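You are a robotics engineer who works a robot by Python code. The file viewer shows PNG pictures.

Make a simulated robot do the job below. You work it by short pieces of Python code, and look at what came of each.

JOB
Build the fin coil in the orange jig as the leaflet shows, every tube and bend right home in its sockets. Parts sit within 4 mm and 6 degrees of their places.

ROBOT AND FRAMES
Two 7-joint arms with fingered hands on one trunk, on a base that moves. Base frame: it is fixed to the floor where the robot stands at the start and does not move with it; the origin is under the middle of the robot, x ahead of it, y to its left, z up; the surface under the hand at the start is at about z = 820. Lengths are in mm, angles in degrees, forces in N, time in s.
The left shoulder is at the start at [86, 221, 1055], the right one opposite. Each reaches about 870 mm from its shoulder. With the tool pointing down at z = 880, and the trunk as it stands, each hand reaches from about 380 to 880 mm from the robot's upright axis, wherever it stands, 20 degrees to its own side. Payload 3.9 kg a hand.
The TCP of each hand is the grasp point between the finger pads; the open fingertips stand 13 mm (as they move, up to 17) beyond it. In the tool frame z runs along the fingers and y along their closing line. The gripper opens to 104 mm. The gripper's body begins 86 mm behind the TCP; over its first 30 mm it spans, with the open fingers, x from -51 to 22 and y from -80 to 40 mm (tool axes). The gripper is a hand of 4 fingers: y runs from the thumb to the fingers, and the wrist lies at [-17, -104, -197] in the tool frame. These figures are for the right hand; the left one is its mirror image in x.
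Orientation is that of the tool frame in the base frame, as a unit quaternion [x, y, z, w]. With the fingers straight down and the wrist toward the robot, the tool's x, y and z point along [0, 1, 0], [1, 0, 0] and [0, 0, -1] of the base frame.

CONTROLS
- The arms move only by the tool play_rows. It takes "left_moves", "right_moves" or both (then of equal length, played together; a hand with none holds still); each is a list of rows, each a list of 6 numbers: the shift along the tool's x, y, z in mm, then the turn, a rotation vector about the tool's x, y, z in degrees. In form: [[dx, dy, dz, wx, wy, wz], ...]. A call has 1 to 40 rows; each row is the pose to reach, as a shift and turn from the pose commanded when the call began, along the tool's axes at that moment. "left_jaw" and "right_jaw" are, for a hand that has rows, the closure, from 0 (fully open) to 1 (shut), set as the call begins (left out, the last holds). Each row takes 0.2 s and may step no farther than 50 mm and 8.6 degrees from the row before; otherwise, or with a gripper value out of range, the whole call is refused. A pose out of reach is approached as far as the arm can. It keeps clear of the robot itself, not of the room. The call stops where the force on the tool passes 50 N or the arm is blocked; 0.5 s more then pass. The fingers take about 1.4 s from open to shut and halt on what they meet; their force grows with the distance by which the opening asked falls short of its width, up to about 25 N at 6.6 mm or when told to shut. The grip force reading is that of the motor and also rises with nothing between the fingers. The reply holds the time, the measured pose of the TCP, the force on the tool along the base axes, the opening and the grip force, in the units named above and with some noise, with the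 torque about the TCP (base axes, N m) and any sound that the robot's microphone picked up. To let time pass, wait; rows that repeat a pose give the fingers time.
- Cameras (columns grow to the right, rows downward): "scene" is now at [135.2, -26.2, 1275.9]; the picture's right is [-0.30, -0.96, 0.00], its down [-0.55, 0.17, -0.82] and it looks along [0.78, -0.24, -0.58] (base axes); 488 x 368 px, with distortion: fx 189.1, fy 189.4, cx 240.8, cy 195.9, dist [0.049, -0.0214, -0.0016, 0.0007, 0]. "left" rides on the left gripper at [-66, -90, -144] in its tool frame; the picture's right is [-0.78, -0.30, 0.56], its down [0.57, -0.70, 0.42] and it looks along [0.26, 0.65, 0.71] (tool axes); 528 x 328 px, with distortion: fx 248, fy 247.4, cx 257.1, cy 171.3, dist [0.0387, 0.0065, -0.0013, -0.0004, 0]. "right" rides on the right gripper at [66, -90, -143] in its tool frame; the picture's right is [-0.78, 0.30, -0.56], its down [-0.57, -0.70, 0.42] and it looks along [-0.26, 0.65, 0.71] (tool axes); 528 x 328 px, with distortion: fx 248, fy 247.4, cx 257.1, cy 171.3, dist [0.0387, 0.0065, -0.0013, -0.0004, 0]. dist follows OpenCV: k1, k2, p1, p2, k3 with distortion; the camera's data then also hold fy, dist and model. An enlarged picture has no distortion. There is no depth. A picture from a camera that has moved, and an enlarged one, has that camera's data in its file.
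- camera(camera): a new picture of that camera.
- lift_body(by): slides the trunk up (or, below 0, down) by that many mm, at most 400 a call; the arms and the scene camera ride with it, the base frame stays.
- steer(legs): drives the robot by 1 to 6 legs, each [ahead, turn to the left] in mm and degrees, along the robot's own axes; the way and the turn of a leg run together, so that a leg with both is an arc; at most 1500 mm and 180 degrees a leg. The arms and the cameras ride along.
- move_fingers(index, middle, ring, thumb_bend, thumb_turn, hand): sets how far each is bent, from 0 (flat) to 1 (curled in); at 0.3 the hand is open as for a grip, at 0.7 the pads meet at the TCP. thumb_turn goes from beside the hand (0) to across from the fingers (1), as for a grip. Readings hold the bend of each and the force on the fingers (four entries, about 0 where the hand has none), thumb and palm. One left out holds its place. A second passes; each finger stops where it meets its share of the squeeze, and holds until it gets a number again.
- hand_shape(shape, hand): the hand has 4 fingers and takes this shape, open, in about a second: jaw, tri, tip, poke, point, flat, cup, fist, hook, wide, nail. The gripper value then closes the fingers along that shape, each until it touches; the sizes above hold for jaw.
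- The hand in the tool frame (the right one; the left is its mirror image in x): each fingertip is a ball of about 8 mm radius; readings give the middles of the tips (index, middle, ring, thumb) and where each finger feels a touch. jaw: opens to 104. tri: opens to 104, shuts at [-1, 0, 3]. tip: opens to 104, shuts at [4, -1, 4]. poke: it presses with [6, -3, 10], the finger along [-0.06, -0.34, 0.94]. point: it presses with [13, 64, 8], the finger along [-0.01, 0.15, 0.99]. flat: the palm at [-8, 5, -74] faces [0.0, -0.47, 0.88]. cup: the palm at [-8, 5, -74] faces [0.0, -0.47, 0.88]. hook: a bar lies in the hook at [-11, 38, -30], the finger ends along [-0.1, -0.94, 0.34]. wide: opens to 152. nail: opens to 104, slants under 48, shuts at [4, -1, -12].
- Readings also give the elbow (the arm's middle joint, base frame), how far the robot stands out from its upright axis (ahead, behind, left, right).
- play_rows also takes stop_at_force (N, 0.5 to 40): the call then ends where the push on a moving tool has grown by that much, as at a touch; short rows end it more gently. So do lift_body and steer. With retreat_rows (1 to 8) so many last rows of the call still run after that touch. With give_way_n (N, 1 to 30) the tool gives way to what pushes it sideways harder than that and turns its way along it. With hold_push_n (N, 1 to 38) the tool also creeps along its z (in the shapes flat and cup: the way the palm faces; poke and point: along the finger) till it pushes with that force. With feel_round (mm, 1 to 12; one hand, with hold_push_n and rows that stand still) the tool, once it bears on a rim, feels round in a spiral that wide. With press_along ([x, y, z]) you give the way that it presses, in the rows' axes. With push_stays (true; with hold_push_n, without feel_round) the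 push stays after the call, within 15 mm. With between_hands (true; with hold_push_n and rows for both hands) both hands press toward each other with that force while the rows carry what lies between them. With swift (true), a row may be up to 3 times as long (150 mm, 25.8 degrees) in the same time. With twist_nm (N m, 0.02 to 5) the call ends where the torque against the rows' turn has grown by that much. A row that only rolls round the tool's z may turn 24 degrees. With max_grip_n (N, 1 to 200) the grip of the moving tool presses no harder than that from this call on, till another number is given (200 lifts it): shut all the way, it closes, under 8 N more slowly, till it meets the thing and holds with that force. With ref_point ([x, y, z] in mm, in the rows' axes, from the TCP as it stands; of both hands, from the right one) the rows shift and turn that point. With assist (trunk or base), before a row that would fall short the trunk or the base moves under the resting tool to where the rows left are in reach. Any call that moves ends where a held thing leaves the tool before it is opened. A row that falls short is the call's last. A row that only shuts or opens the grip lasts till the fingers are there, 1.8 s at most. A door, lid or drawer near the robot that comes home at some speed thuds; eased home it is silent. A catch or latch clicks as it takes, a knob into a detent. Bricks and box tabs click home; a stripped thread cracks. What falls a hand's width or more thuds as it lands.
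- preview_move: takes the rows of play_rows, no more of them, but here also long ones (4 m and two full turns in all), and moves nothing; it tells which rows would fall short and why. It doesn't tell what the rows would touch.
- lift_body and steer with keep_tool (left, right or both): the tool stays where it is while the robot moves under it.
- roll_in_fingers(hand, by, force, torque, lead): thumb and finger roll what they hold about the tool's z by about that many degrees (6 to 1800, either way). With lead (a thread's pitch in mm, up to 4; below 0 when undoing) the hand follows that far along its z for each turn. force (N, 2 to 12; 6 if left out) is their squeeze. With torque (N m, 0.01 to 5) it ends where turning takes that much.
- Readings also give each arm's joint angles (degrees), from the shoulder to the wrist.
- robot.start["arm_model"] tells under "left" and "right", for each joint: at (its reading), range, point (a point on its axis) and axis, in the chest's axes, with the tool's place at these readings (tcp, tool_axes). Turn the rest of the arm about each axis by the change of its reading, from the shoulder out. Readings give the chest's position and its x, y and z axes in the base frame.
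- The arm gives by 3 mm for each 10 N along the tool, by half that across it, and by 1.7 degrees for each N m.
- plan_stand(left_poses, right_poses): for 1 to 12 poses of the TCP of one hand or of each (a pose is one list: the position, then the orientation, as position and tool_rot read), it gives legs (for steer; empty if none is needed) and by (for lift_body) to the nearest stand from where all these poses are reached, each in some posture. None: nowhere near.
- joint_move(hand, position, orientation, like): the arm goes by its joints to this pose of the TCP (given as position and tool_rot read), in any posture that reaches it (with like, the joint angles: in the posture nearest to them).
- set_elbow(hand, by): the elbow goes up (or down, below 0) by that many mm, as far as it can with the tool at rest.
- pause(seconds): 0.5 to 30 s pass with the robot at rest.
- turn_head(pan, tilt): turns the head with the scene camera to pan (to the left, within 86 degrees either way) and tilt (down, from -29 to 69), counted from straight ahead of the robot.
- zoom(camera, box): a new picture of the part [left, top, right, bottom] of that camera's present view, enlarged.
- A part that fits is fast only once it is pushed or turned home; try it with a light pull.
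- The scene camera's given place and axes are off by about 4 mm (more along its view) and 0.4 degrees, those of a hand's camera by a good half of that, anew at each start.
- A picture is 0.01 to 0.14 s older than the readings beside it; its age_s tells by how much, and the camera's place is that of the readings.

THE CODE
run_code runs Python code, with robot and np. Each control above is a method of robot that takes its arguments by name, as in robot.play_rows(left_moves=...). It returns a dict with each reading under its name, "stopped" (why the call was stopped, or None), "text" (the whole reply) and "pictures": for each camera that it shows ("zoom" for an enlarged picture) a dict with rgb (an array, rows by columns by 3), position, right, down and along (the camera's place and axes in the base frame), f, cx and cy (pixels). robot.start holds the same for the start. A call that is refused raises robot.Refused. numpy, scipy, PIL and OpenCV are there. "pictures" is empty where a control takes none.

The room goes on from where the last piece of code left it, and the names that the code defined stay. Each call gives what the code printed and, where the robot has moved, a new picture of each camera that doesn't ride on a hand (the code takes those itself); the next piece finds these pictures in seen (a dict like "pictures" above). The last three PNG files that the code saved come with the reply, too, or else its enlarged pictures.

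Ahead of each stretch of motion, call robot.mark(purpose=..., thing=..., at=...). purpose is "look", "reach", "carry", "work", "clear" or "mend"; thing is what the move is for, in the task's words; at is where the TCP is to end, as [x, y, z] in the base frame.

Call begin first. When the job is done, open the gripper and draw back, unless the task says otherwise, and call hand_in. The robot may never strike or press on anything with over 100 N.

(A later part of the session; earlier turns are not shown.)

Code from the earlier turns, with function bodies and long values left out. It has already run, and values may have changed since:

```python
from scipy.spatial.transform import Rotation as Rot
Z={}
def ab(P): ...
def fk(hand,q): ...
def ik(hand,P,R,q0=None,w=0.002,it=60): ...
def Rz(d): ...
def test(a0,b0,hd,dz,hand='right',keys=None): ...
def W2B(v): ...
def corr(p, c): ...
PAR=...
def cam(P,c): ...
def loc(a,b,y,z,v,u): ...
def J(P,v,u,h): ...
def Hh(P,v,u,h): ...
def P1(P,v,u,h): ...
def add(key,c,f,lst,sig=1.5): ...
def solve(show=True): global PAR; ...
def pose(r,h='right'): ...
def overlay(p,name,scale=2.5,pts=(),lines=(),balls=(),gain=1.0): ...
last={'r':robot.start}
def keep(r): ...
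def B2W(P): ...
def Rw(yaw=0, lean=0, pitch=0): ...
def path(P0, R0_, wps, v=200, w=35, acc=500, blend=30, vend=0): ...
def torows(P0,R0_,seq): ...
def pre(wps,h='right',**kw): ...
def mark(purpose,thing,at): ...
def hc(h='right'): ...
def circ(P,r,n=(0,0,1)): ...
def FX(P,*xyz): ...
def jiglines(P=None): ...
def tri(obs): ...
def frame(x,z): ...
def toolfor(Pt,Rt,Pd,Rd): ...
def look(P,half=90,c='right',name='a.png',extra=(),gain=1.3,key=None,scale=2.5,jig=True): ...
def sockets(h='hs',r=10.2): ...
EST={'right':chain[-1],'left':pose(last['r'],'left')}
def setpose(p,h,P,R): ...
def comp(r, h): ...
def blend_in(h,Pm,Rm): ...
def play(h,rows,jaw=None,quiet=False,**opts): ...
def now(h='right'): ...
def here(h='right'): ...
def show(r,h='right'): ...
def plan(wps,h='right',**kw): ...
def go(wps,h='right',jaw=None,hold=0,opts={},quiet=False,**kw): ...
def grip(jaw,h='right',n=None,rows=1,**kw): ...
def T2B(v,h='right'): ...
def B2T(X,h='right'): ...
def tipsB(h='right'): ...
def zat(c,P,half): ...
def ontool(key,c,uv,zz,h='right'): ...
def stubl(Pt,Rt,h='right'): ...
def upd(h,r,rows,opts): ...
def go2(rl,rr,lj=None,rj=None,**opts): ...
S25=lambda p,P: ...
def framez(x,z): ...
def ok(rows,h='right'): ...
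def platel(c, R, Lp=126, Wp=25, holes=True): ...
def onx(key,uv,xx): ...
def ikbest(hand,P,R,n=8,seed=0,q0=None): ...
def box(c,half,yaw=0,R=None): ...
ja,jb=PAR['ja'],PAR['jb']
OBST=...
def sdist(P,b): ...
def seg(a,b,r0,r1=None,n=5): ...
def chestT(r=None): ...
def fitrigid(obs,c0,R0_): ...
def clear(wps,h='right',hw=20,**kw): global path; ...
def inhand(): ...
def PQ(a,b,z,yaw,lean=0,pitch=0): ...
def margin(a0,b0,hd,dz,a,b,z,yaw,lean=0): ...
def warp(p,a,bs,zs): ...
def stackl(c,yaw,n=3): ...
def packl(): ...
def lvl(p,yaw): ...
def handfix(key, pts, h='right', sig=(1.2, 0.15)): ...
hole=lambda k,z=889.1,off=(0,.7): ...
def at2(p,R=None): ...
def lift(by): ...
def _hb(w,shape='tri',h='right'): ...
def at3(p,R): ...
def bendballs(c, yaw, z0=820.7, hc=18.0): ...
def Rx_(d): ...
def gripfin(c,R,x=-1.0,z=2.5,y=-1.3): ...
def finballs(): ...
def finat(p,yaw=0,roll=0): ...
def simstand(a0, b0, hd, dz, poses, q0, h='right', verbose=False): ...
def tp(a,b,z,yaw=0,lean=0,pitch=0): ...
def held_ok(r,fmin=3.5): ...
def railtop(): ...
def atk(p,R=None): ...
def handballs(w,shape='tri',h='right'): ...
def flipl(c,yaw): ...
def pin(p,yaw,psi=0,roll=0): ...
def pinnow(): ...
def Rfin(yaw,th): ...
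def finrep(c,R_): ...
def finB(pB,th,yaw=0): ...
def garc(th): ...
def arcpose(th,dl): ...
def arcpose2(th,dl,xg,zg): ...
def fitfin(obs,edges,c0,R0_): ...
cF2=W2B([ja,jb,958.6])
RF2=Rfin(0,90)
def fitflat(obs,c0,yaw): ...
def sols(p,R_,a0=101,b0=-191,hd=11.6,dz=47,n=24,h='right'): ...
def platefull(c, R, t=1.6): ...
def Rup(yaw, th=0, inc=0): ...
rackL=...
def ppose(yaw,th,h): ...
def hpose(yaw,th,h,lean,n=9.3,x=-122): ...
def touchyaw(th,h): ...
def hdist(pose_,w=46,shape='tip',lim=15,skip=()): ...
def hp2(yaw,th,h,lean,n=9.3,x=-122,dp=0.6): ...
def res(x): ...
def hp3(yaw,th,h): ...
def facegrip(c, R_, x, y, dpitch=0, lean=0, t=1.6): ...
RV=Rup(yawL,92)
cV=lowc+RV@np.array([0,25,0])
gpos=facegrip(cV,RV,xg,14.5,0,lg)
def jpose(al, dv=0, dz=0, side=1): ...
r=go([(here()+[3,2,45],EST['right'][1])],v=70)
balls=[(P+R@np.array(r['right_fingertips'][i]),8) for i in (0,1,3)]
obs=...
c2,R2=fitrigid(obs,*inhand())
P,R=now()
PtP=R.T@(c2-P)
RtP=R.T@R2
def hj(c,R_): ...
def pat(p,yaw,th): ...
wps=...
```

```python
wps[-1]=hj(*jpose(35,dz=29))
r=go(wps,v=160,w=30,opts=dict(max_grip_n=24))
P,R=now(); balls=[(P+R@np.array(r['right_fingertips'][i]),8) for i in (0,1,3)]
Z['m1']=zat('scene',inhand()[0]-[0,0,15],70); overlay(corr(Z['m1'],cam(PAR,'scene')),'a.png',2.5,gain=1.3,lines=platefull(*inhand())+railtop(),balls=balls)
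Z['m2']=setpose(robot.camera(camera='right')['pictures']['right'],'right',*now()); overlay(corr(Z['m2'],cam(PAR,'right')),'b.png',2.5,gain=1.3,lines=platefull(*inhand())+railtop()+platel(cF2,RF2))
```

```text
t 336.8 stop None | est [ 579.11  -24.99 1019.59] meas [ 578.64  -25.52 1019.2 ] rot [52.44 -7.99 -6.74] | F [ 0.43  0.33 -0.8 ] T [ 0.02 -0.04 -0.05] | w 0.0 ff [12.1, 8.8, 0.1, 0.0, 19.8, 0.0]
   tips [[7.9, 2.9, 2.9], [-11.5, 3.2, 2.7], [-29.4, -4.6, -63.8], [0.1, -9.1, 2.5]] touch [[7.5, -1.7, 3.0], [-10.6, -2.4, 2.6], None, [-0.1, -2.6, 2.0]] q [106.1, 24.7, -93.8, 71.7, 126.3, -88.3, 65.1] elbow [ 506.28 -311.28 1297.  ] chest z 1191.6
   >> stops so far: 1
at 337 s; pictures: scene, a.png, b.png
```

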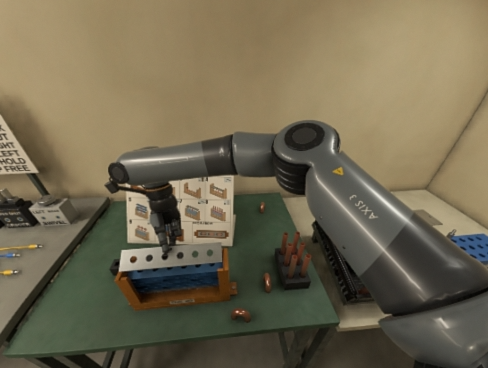

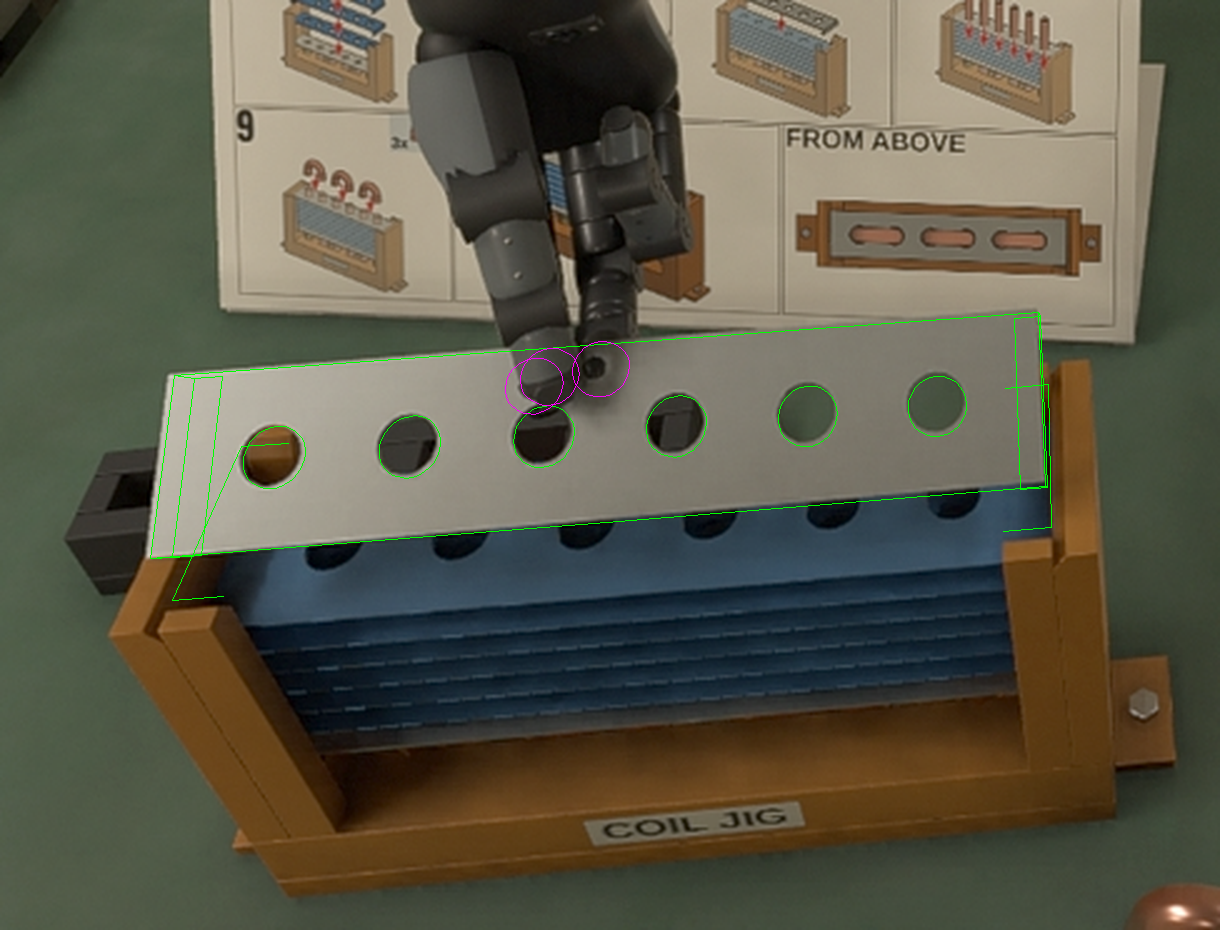

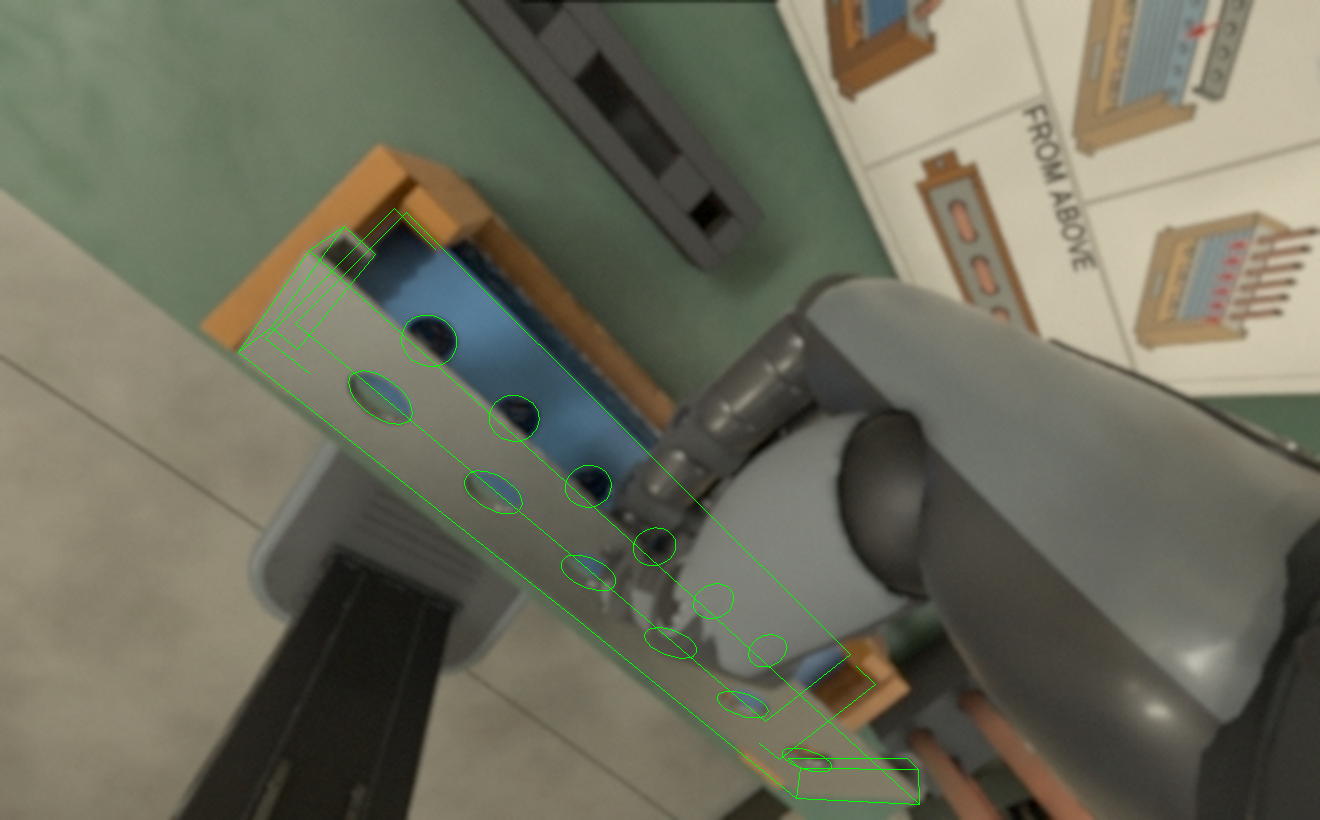

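```python
obs=[('m1','scene',uv,pt) for uv,pt in (((271,456),(95,0,0)),((407,445),(57,0,0)),((541,435),(19,0,0)),((675,425),(-19,0,0)),((806,414),(-57,0,0)),((936,404),(-95,0,0)),((168,376),(126,25,0)),((146,557),(126,-25,0)),((1039,311),(-126,25,0)),((1047,486),(-126,-25,0)))]+[('m2','right',uv,pt) for uv,pt in (((308,253),(126,25,0)),((239,353),(126,-25,0)),((920,804),(-126,25,0)),((380,398),(95,0,0)),((493,493),(57,0,0)))]
c2,R2=fitrigid(obs,*inhand()); P,R=now(); print(B2W(c2-inhand()[0]),Rot.from_matrix(inhand()[1].T@R2).as_rotvec(degrees=True),B2W(c2))
PtP=R.T@(c2-P); RtP=R.T@R2
wps=[hj(*jpose(35,dv=1.0,dz=20)),hj(*jpose(35,dv=1.0,dz=6)),hj(*jpose(28,dv=0.6,dz=2)),hj(*jpose(21,dv=0.2,dz=1.0))]
print(clear(wps,hw=6,v=30,w=12,lim=8))
r=go(wps[:2],v=25,w=12,opts=dict(stop_at_force=4))
Z['m3']=zat('scene',inhand()[0]-[0,0,15],70); overlay(corr(Z['m3'],cam(PAR,'scene')),'a.png',2.5,gain=1.3,lines=platefull(*inhand())+railtop())
```

```text
rms px 1.402513566318345
[0.17 0.29 0.49] [-0.65  0.24 -0.01] [ 561.88  -41.71 1011.57]
11 rows; near: {('coil', 'index'): (4.7, 10), ('coil', 'middle'): (4.3, 10)} | end q [ 97.  14. -91.  50. 130. -99.  54.]
True
t 338.8 stop None | est [580.87 -25.39 995.9 ] meas [581.86 -24.41 994.9 ] rot [52.99 -7.99 -6.67] | F [-0.3 -0.4 -1.4] T [ 0.01 -0.02 -0.01] | w 0.0 ff [12.1, 9.0, 0.0, 0.0, 20.2, 0.0]
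   tips [[7.9, 2.9, 2.9], [-11.5, 3.2, 2.7], [-29.4, -4.6, -63.8], [0.1, -9.1, 2.5]] touch [[6.6, -1.5, 2.0], [-11.2, -1.7, 3.3], None, [0.3, -3.4, 1.9]] q [103.7, 23.7, -94.3, 70.9, 124.8, -86.9, 64.5] elbow [ 505.92 -311.49 1282.7 ] chest z 1191.6
   >> stops so far: 1
at 339 s; pictures: scene, a.png
```

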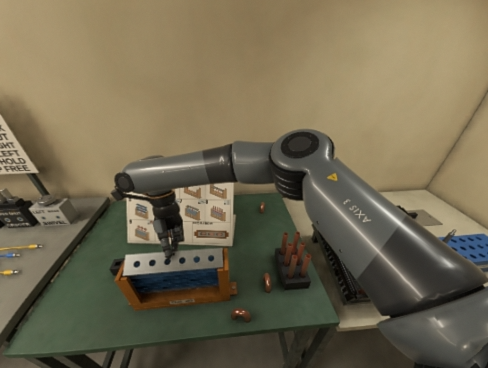

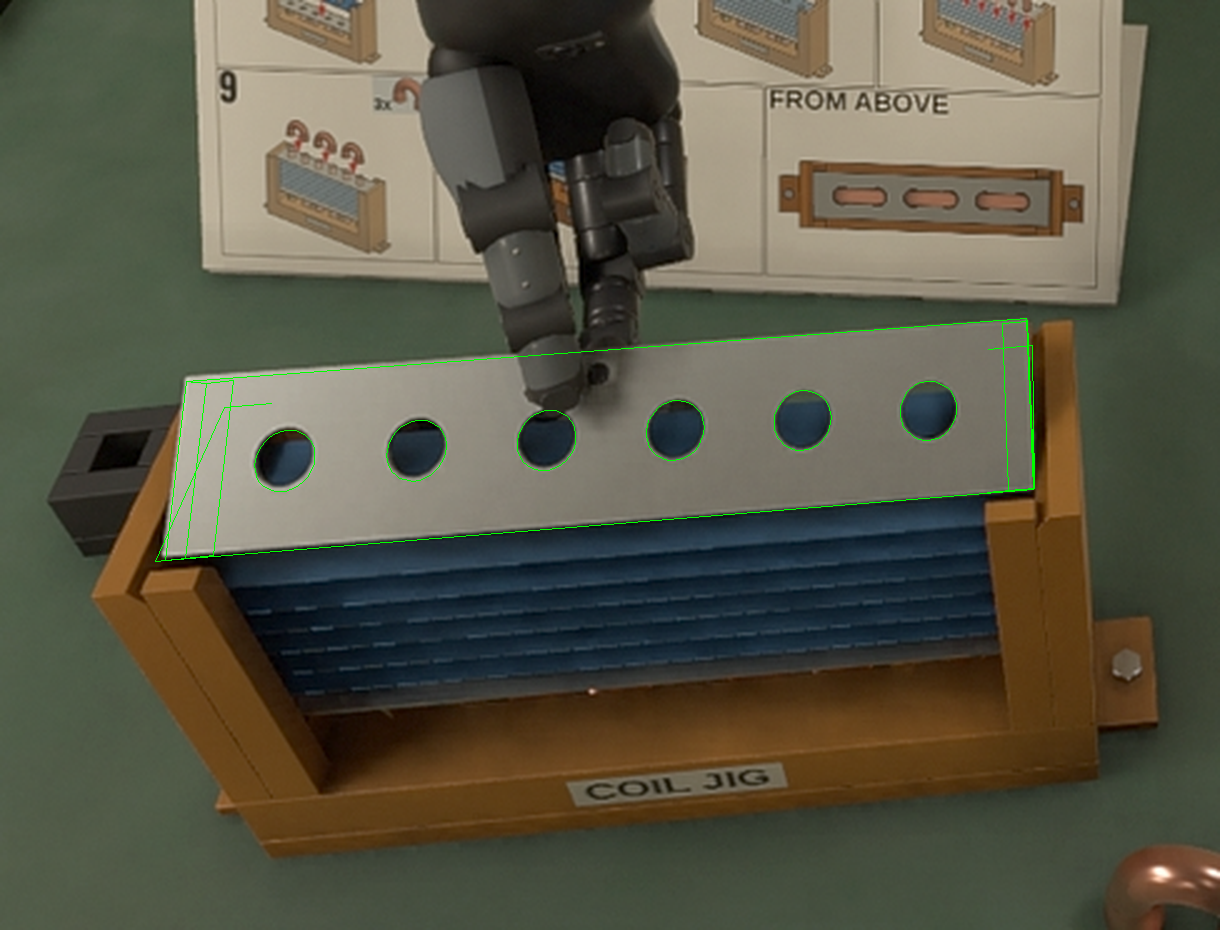

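```python
wps=[hj(*jpose(28,dv=0.6,dz=2)),hj(*jpose(19,dv=0.0,dz=0.8))]
print(clear(wps,hw=6,v=30,w=12,lim=8))
r=go(wps,v=25,w=12,opts=dict(stop_at_force=4))
print(r['right_bend'])
Z['m4']=zat('scene',inhand()[0]-[0,0,15],70); overlay(corr(Z['m4'],cam(PAR,'scene')),'a.png',2.5,gain=1.3,lines=platefull(*inhand())+railtop())
Z['m5']=setpose(robot.camera(camera='right')['pictures']['right'],'right',*now()); overlay(corr(Z['m5'],cam(PAR,'right')),'b.png',2.5,gain=1.3,lines=railtop())
```

```text
7 rows; near: {('coil', 'index'): (2.9, 6), ('coil', 'middle'): (2.4, 6)} | end q [  96.   12.  -90.   46.  130. -101.   53.]
True
t 340.6 stop None | est [583.76 -25.24 981.13] meas [583.23 -25.58 981.2 ] rot [68.98 -7.4  -7.88] | F [ 0.38 -0.62  0.  ] T [-0.   -0.02  0.  ] | w 0.0 ff [12.4, 9.7, 0.1, 0.1, 20.3, 0.1]
   tips [[7.9, 2.9, 2.9], [-11.5, 3.2, 2.7], [-29.4, -4.6, -63.8], [0.1, -9.1, 2.5]] touch [[7.8, -1.6, 3.0], [-11.9, -1.4, 3.2], None, [0.1, -3.1, 2.0]] q [95.3, 11.2, -90.0, 44.6, 129.5, -101.6, 52.4] elbow [ 495.03 -262.92 1227.3 ] chest z 1196.2
   >> stops so far: 1
[0.71, 0.71, 1.0, 0.68, 1.0]
at 341 s; pictures: scene, a.png, b.png
```

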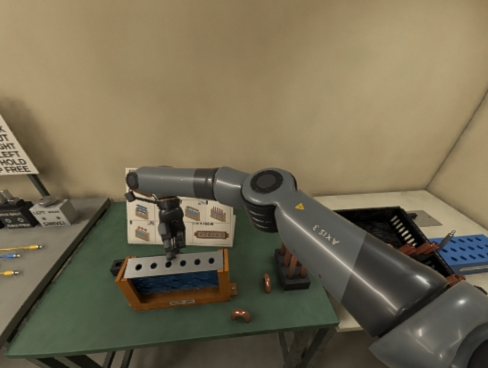

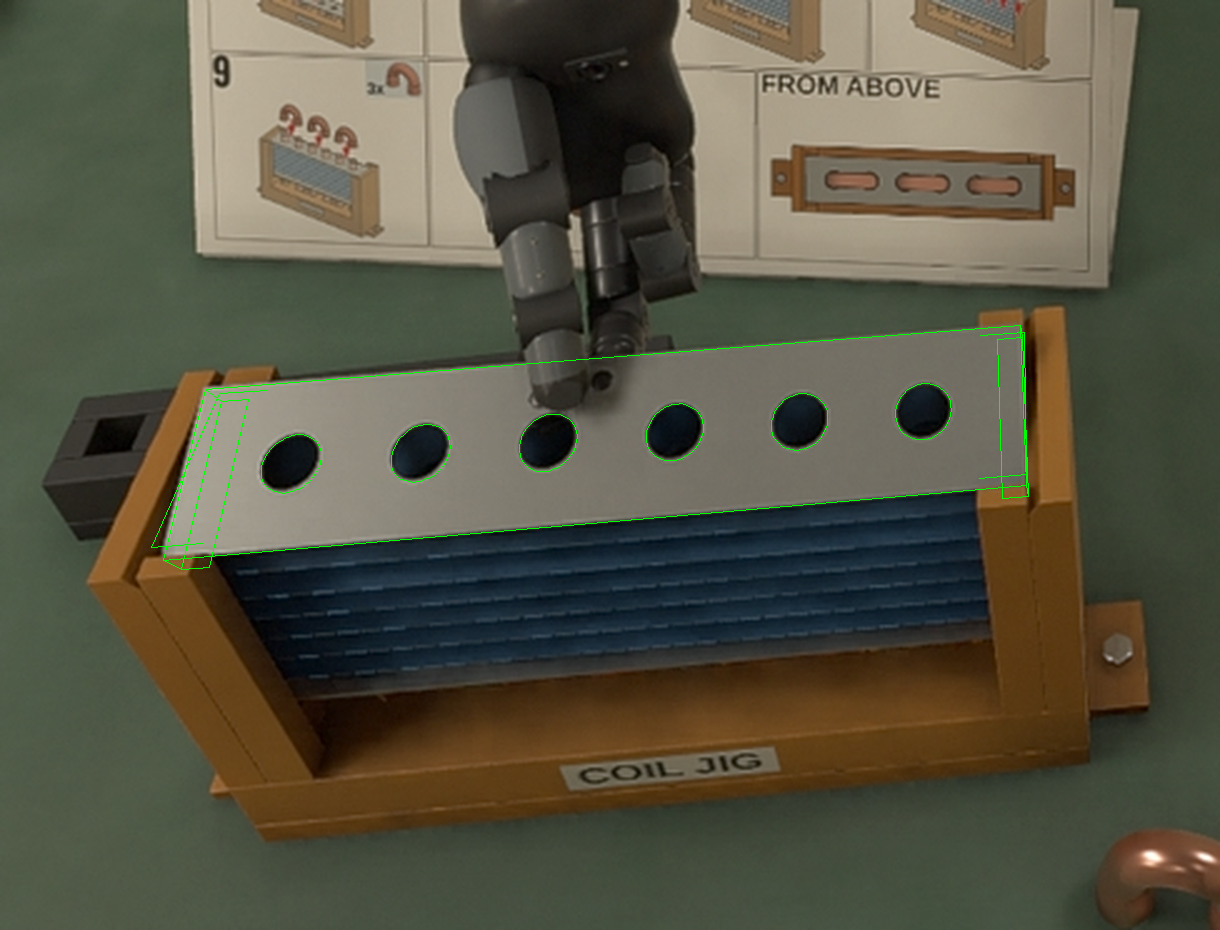

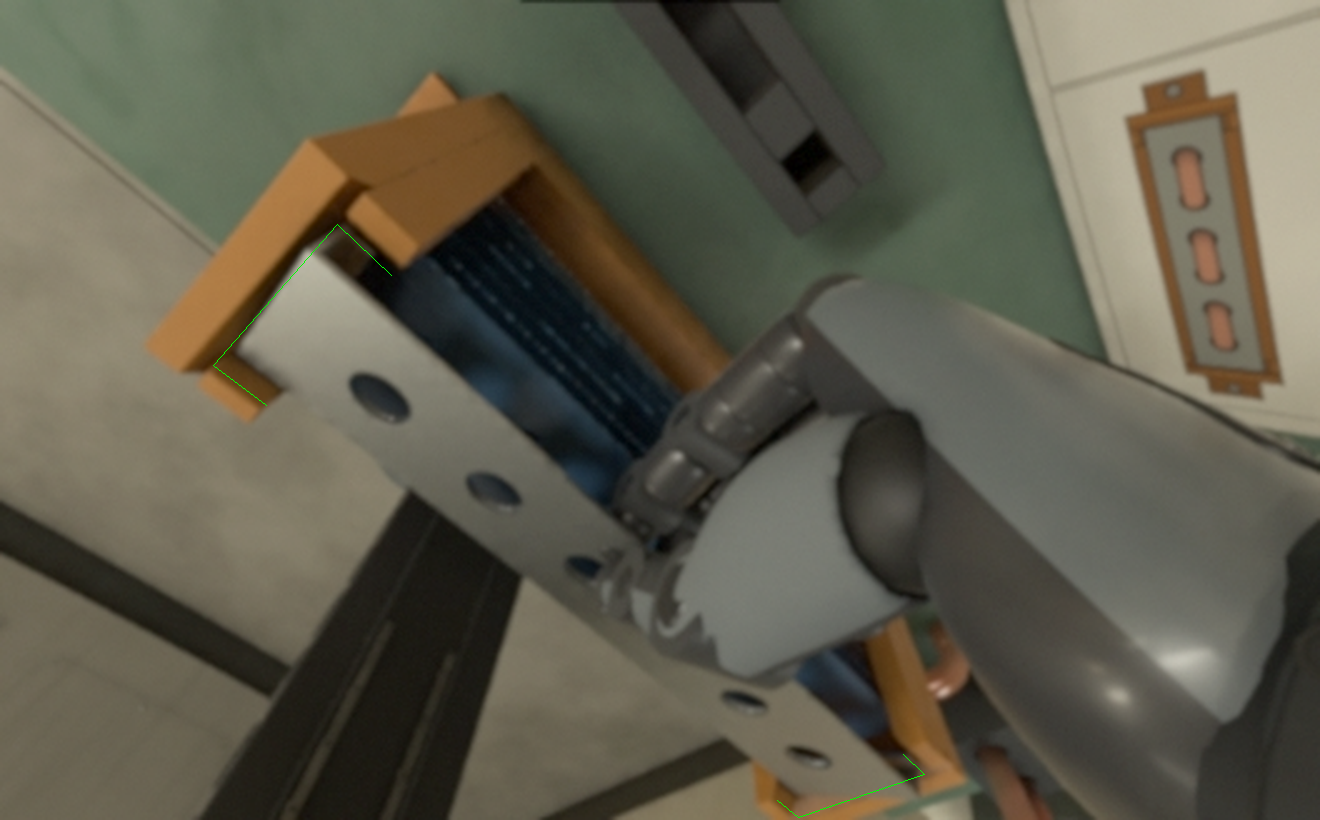

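```python
P,R=EST['right']
wps=[(here()+[8,0,-1.2],R),(here()+[26,0,-2.5],R)]
okk=clear(wps,hw=6,v=25,lim=8); print(okk)
if okk:
    mark('clear','second grey plate',wps[-1][0])
    r=keep(robot.move_fingers(thumb_bend=0.55,hand='right')); show(r)
    r=go(wps,v=22,opts=dict(stop_at_force=4))
    cT=W2B([ja,jb,970.2]); RT=Rw(0)
    Z['m6']=zat('scene',cT-[0,0,15],70); overlay(corr(Z['m6'],cam(PAR,'scene')),'a.png',2.5,gain=1.3,lines=platel(cT,RT)+railtop())
    Z['m7']=setpose(robot.camera(camera='right')['pictures']['right'],'right',*now()); overlay(corr(Z['m7'],cam(PAR,'right')),'b.png',2.5,gain=1.3,lines=platel(cT,RT)+railtop())
```

```text
6 rows; near: {('coil', 'index'): (3.3, 0), ('coil', 'middle'): (3.5, 0)} | end q [  89.   -2.  -62.   21.   97. -113.   44.]
True
t 341.8 stop None | est [583.76 -25.24 981.13] meas [583.67 -25.66 981.4 ] rot [68.98 -7.4  -7.88] | F [ 0.36  0.01 -0.77] T [-0.    0.01  0.  ] | w 16.5 ff [0.4, 0.3, 0.1, 0.0, 0.0, 0.0]
   tips [[6.5, 3.7, 4.3], [-11.5, 3.2, 2.7], [-29.4, -4.6, -63.8], [-3.4, -26.3, 1.8]] touch [[6.2, -2.6, 3.6], [-10.7, -4.1, 2.6], None, None] q [95.3, 11.1, -90.0, 44.3, 129.4, -101.8, 52.3] elbow [ 499.85 -260.11 1224.1 ] chest z 1196.2
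   >> stops so far: 1
t 343.9 stop None | est [609.28 -26.   978.8 ] meas [607.68 -26.79 978.1 ] rot [68.87 -7.47 -7.83] | F [-0.85  0.07 -0.4 ] T [-0.01 -0.   -0.01] | w 17.6 ff [0.0, 0.0, 0.0, 0.1, 0.0, 0.0]
   tips [[6.8, 3.3, 3.4], [-11.5, 3.2, 2.7], [-29.4, -4.6, -63.8], [-3.4, -28.6, 3.2]] touch None q [89.6, -3.2, -60.3, 18.2, 95.1, -113.8, 43.1] elbow [ 466.63 -209.   1186.  ] chest z 1191.7
   >> stops so far: 1
at 344 s; pictures: scene, a.png, b.png
```

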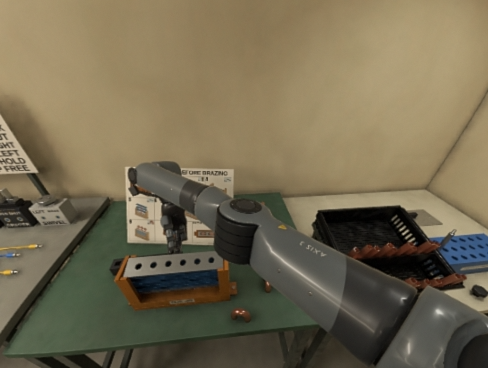

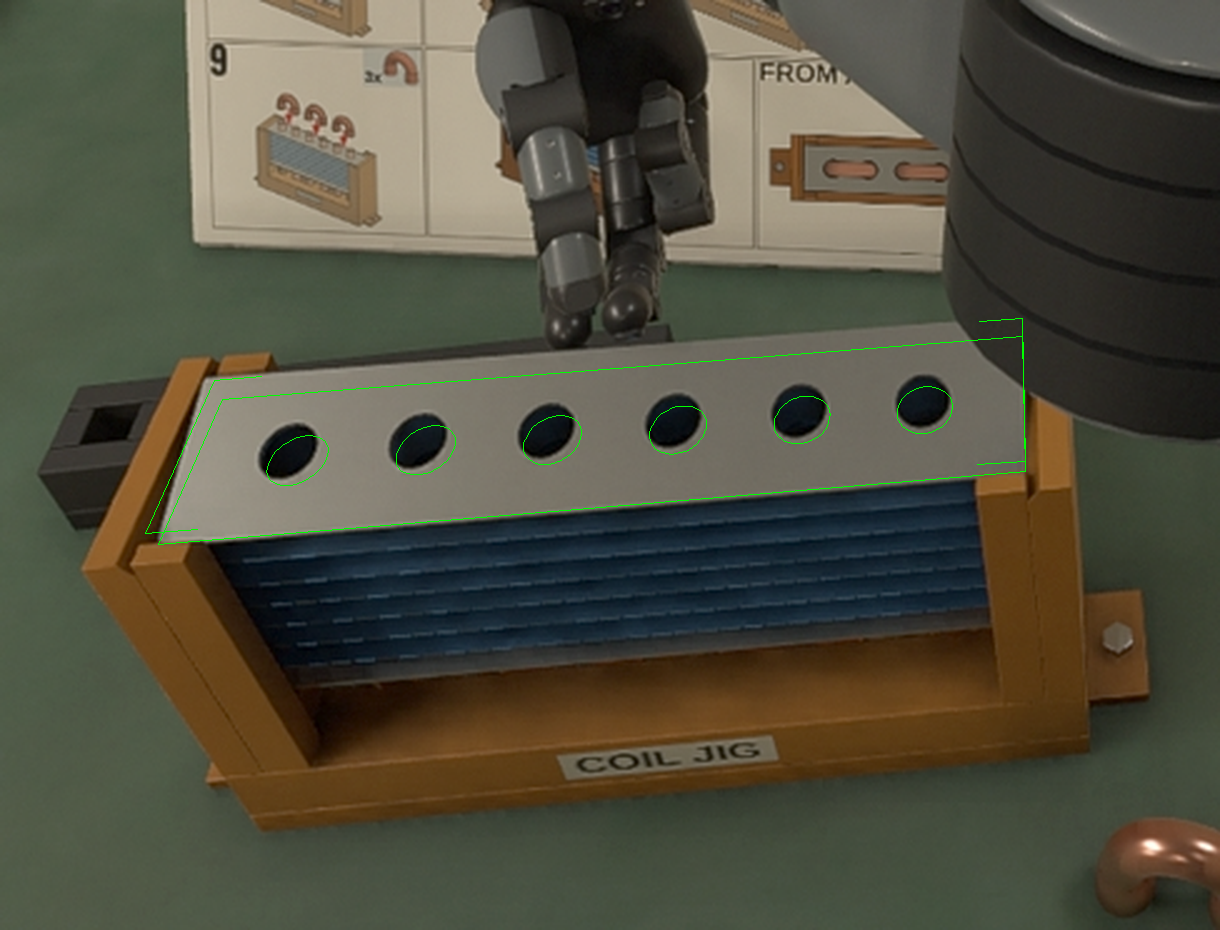

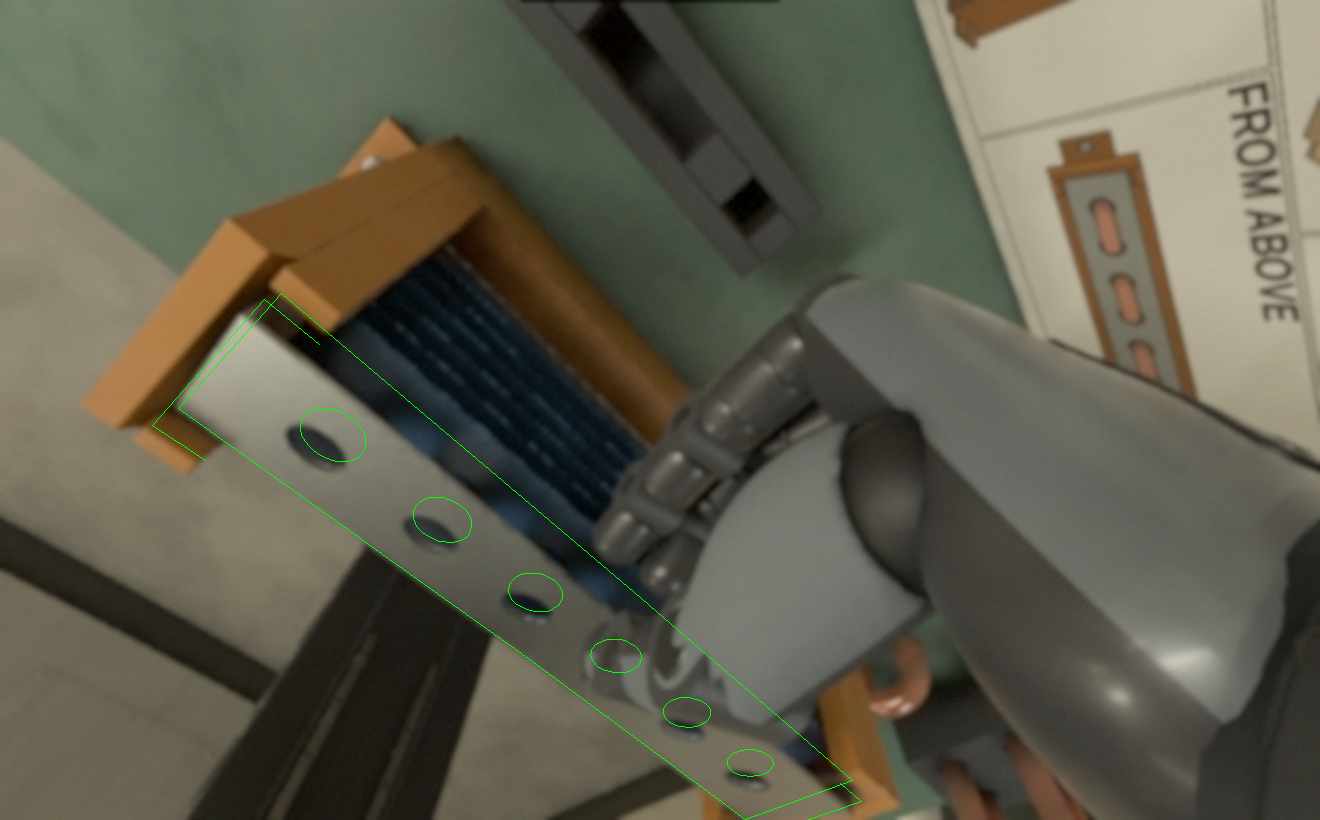

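```python
obs=[('m6','scene',uv,pt) for uv,pt in (((289,451),(95,0,0)),((418,441),(57,0,0)),((547,431),(19,0,0)),((674,421),(-19,0,0)),((799,411),(-57,0,0)),((923,402),(-95,0,0)),((204,379),(126,25,0)))]+[('m7','right',uv,pt) for uv,pt in (((317,447),(95,0,0)),((431,532),(57,0,0)),((528,606),(19,0,0)),((241,314),(126,25,0)))]
c2,R2=fitrigid(obs,*jpose(19)); print(np.degrees(np.arccos(-R2[2,2])))
for pt in ((126,25,11.57),(-126,25,11.57),(126,-25,11.57),(-126,-25,11.57),(126,-25,0),(-126,-25,0),(15,25,0)): print(pt,B2W(c2+R2@np.array(pt))-[ja,jb,0])
P,R=now(); print([B2W(P+R@np.array(t))-[ja,jb,0] for t in last['r']['right_fingertips']])
Z['m8']=zat('right',c2+R2@np.array([122,25,8]),30); overlay(corr(Z['m8'],cam(PAR,'right')),'b.png',2.5,gain=1.6,lines=platefull(c2,R2)+railtop())
```

```text
rms px 0.8619956267012352
14.354796163316411
(126, 25, 11.57) [ 26.01 126.92 971.62]
(-126, 25, 11.57) [  27.33 -125.07  968.91]
(126, -25, 11.57) [-22.44 126.8  959.24]
(-126, -25, 11.57) [ -21.11 -125.19  956.53]
(126, -25, 0) [-25.3  126.66 970.45]
(-126, -25, 0) [ -23.98 -125.32  967.74]
(15, 25, 0) [ 23.72  15.79 981.64]
[array([ 39.33,  22.35, 974.32]), array([ 43.13,   4.45, 975.17]), array([ 104.59,   -1.95, 1006.56]), array([  30.  ,   11.19, 1004.48])]
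at 344 s; pictures: b.png
```

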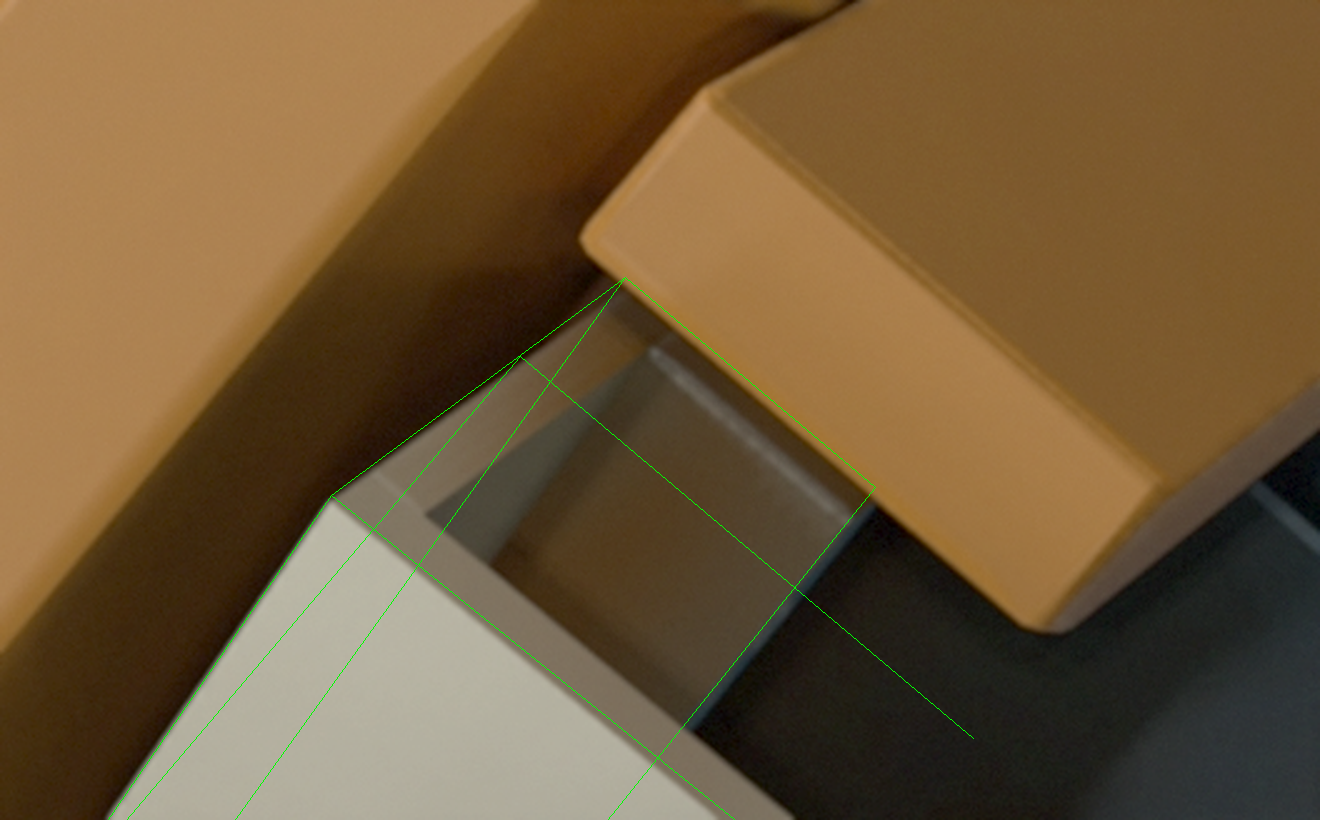

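```python
P,R=EST['right']; tip=B2W(R@np.array(last['r']['right_fingertips'][0]))
def atball(v,z,u=20): return (np.array([ja+v,jb+u,z])-tip,R)
wps=[atball(37,986.5,21),atball(28.6,985.0),atball(29.3,974.6)]
okk=clear(wps,hw=6,v=25,lim=8,blend=2); print(okk)
mark('work','second grey plate',wps[-1][0])
r=go(wps,v=20,blend=2,opts=dict(stop_at_force=5))
Z['m9']=zat('scene',cT-[0,0,15],70); overlay(corr(Z['m9'],cam(PAR,'scene')),'a.png',2.5,gain=1.3,lines=platel(cT,RT)+railtop())
Z['m10']=setpose(robot.camera(camera='right')['pictures']['right'],'right',*now()); overlay(corr(Z['m10'],cam(PAR,'right')),'b.png',2.5,gain=1.3,lines=platel(cT,RT)+railtop())
```

```text
7 rows; near: {('coil', 'index'): (5.9, 6), ('coil', 'middle'): (7.8, 6)} | end q [  94.  -10.  -61.    4.   94. -114.   36.]
True
t 345.8 stop None | est [599.58 -27.76 979.28] meas [599.46 -27.13 979.4 ] rot [68.77 -7.5  -7.82] | F [ 0.34 -0.11  0.1 ] T [ 0.01 -0.02 -0.01] | w 17.7 ff [0.0, 0.0, 0.0, 0.0, 0.0, 0.1]
   tips [[7.2, 3.1, 3.0], [-11.5, 3.2, 2.7], [-29.4, -4.6, -63.8], [-3.4, -28.6, 3.2]] touch None q [85.5, 6.9, -65.2, 38.5, 102.8, -111.5, 53.1] elbow [ 493.26 -258.12 1181.9 ] chest z 1195.2
   >> stops so far: 1
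at 346 s; pictures: scene, a.png, b.png
```

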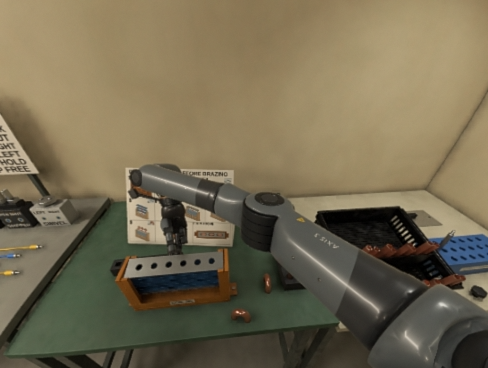

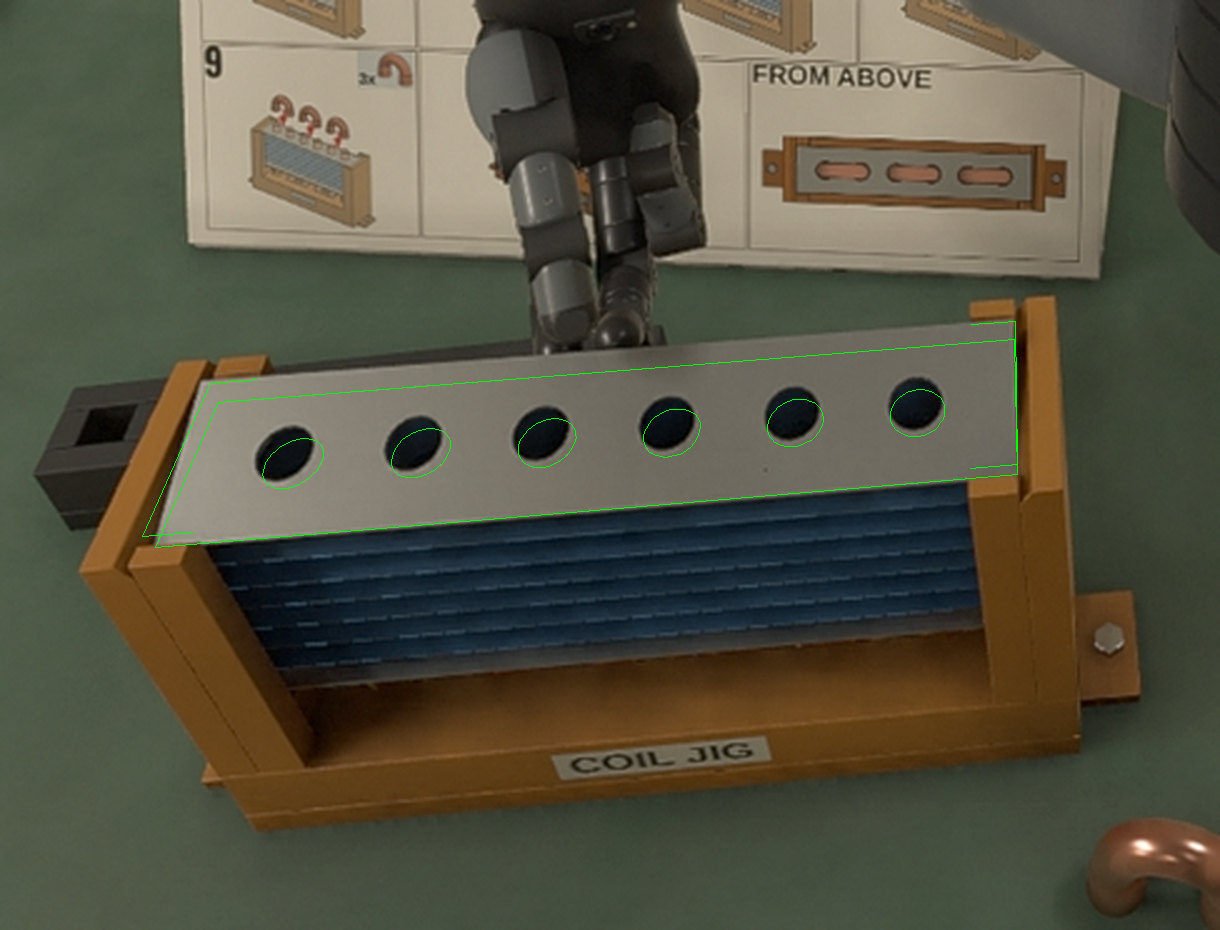

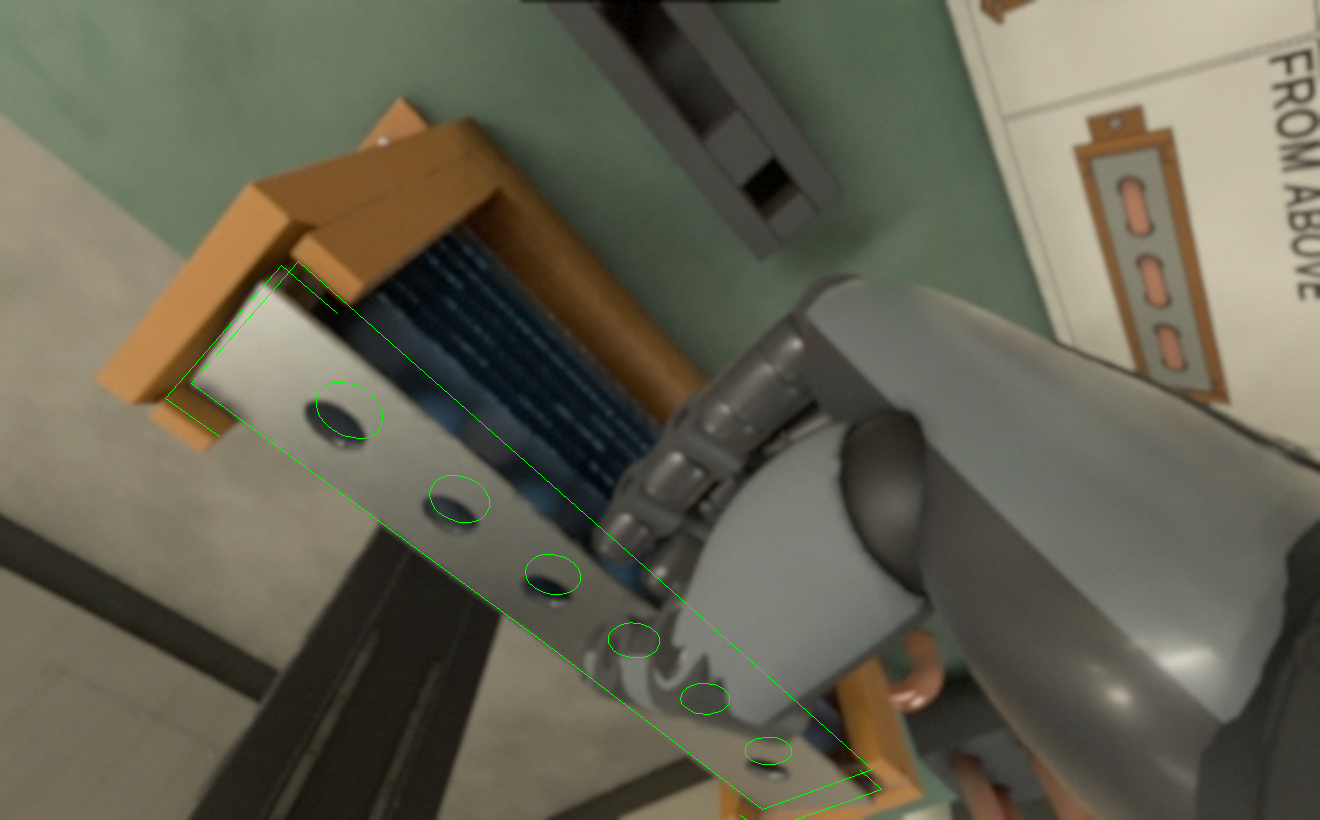

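```python
tips=np.array(last['r']['right_fingertips']); tm=(tips[0]+tips[1])/2
def atb(v,z,R,u=8): return (np.array([ja+v,jb+u,z])-B2W(R@tm),R)
Ra=Rw(0,0,40)
wps=[atb(38,982,Rw(0,6,64),11),atb(35,998,Rw(0,2,50)),atb(18.5,997,Ra),atb(18.5,992,Ra)]
okk=clear(wps,hw=6,v=60,w=30,lim=8,blend=5); print(okk)
mark('work','second grey plate',atb(18,979,Ra)[0])
r=go(wps,v=60,w=30,blend=5,opts=dict(stop_at_force=5))
r=go([atb(18.0,973,Ra)],v=15,opts=dict(stop_at_force=9))
Z['m9']=zat('scene',cT-[0,0,15],70); overlay(corr(Z['m9'],cam(PAR,'scene')),'a.png',2.5,gain=1.3,lines=platel(cT,RT)+railtop())
Z['m10']=setpose(robot.camera(camera='right')['pictures']['right'],'right',*now()); overlay(corr(Z['m10'],cam(PAR,'right')),'b.png',2.5,gain=1.3,lines=platel(cT,RT)+railtop())
P,R=now(); print([B2W(P+R@np.array(t))-[ja,jb,0] for t in last['r']['right_fingertips']])
```

```text
7 rows; near: {} | end q [ 82.  33. -68.  93.  90. -93.  87.]
True
t 348.0 stop None | est [584.37 -32.08 995.98] meas [583.88 -32.67 996.2 ] rot [40.04  0.09 -0.09] | F [-0.34  0.11  0.3 ] T [0.05 0.01 0.  ] | w 17.7 ff [0.0, 0.6, 0.0, 0.0, 0.0, 0.0]
   tips [[7.2, 3.1, 3.0], [-10.6, 1.8, 2.9], [-29.4, -4.6, -63.8], [-3.4, -28.6, 3.2]] touch [None, [-11.6, 11.8, 6.3], None, None] q [86.7, 34.8, -73.5, 93.5, 95.2, -88.9, 87.3] elbow [ 523.25 -385.46 1222.  ] chest z 1194.2
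   >> stops so far: 1
t 349.5 stop stopped in row 5 (right hand): the force on the tool changed by as much as was asked; the commanded pose now lies on the row's line, as far along as the tool got | est [585.77 -31.71 993.25] meas [585.12 -31.9  992.7 ] rot [39.95  0.32 -0.09] | F [ 0.59 -0.25  5.  ] T [-0.01 -0.02  0.03] | w 15.4 ff [1.1, 2.9, 0.0, 0.0, 0.0, 0.1]
   tips [[7.1, 1.0, 2.3], [-11.3, -0.9, 0.8], [-29.4, -4.6, -63.8], [-3.0, -27.4, 2.6]] touch [[3.4, 8.8, 5.0], [-11.2, 9.4, 5.5], None, None] q [86.4, 34.5, -73.6, 93.2, 94.7, -88.7, 87.1] elbow [ 525.35 -388.51 1220.6 ] chest z 1194.1
   >> stops so far: 1
   >> stopped in row 5 (right hand): the force on the tool changed by as much as was asked; the commanded pose now lies on the row's line, as far along as the tool got
[array([ 18.26,  17.53, 990.89]), array([ 17.76,  -0.88, 993.15]), array([  56.39,  -19.29, 1044.95]), array([  -3.71,    7.34, 1008.84])]
at 349 s; pictures: scene, a.png, b.png
```

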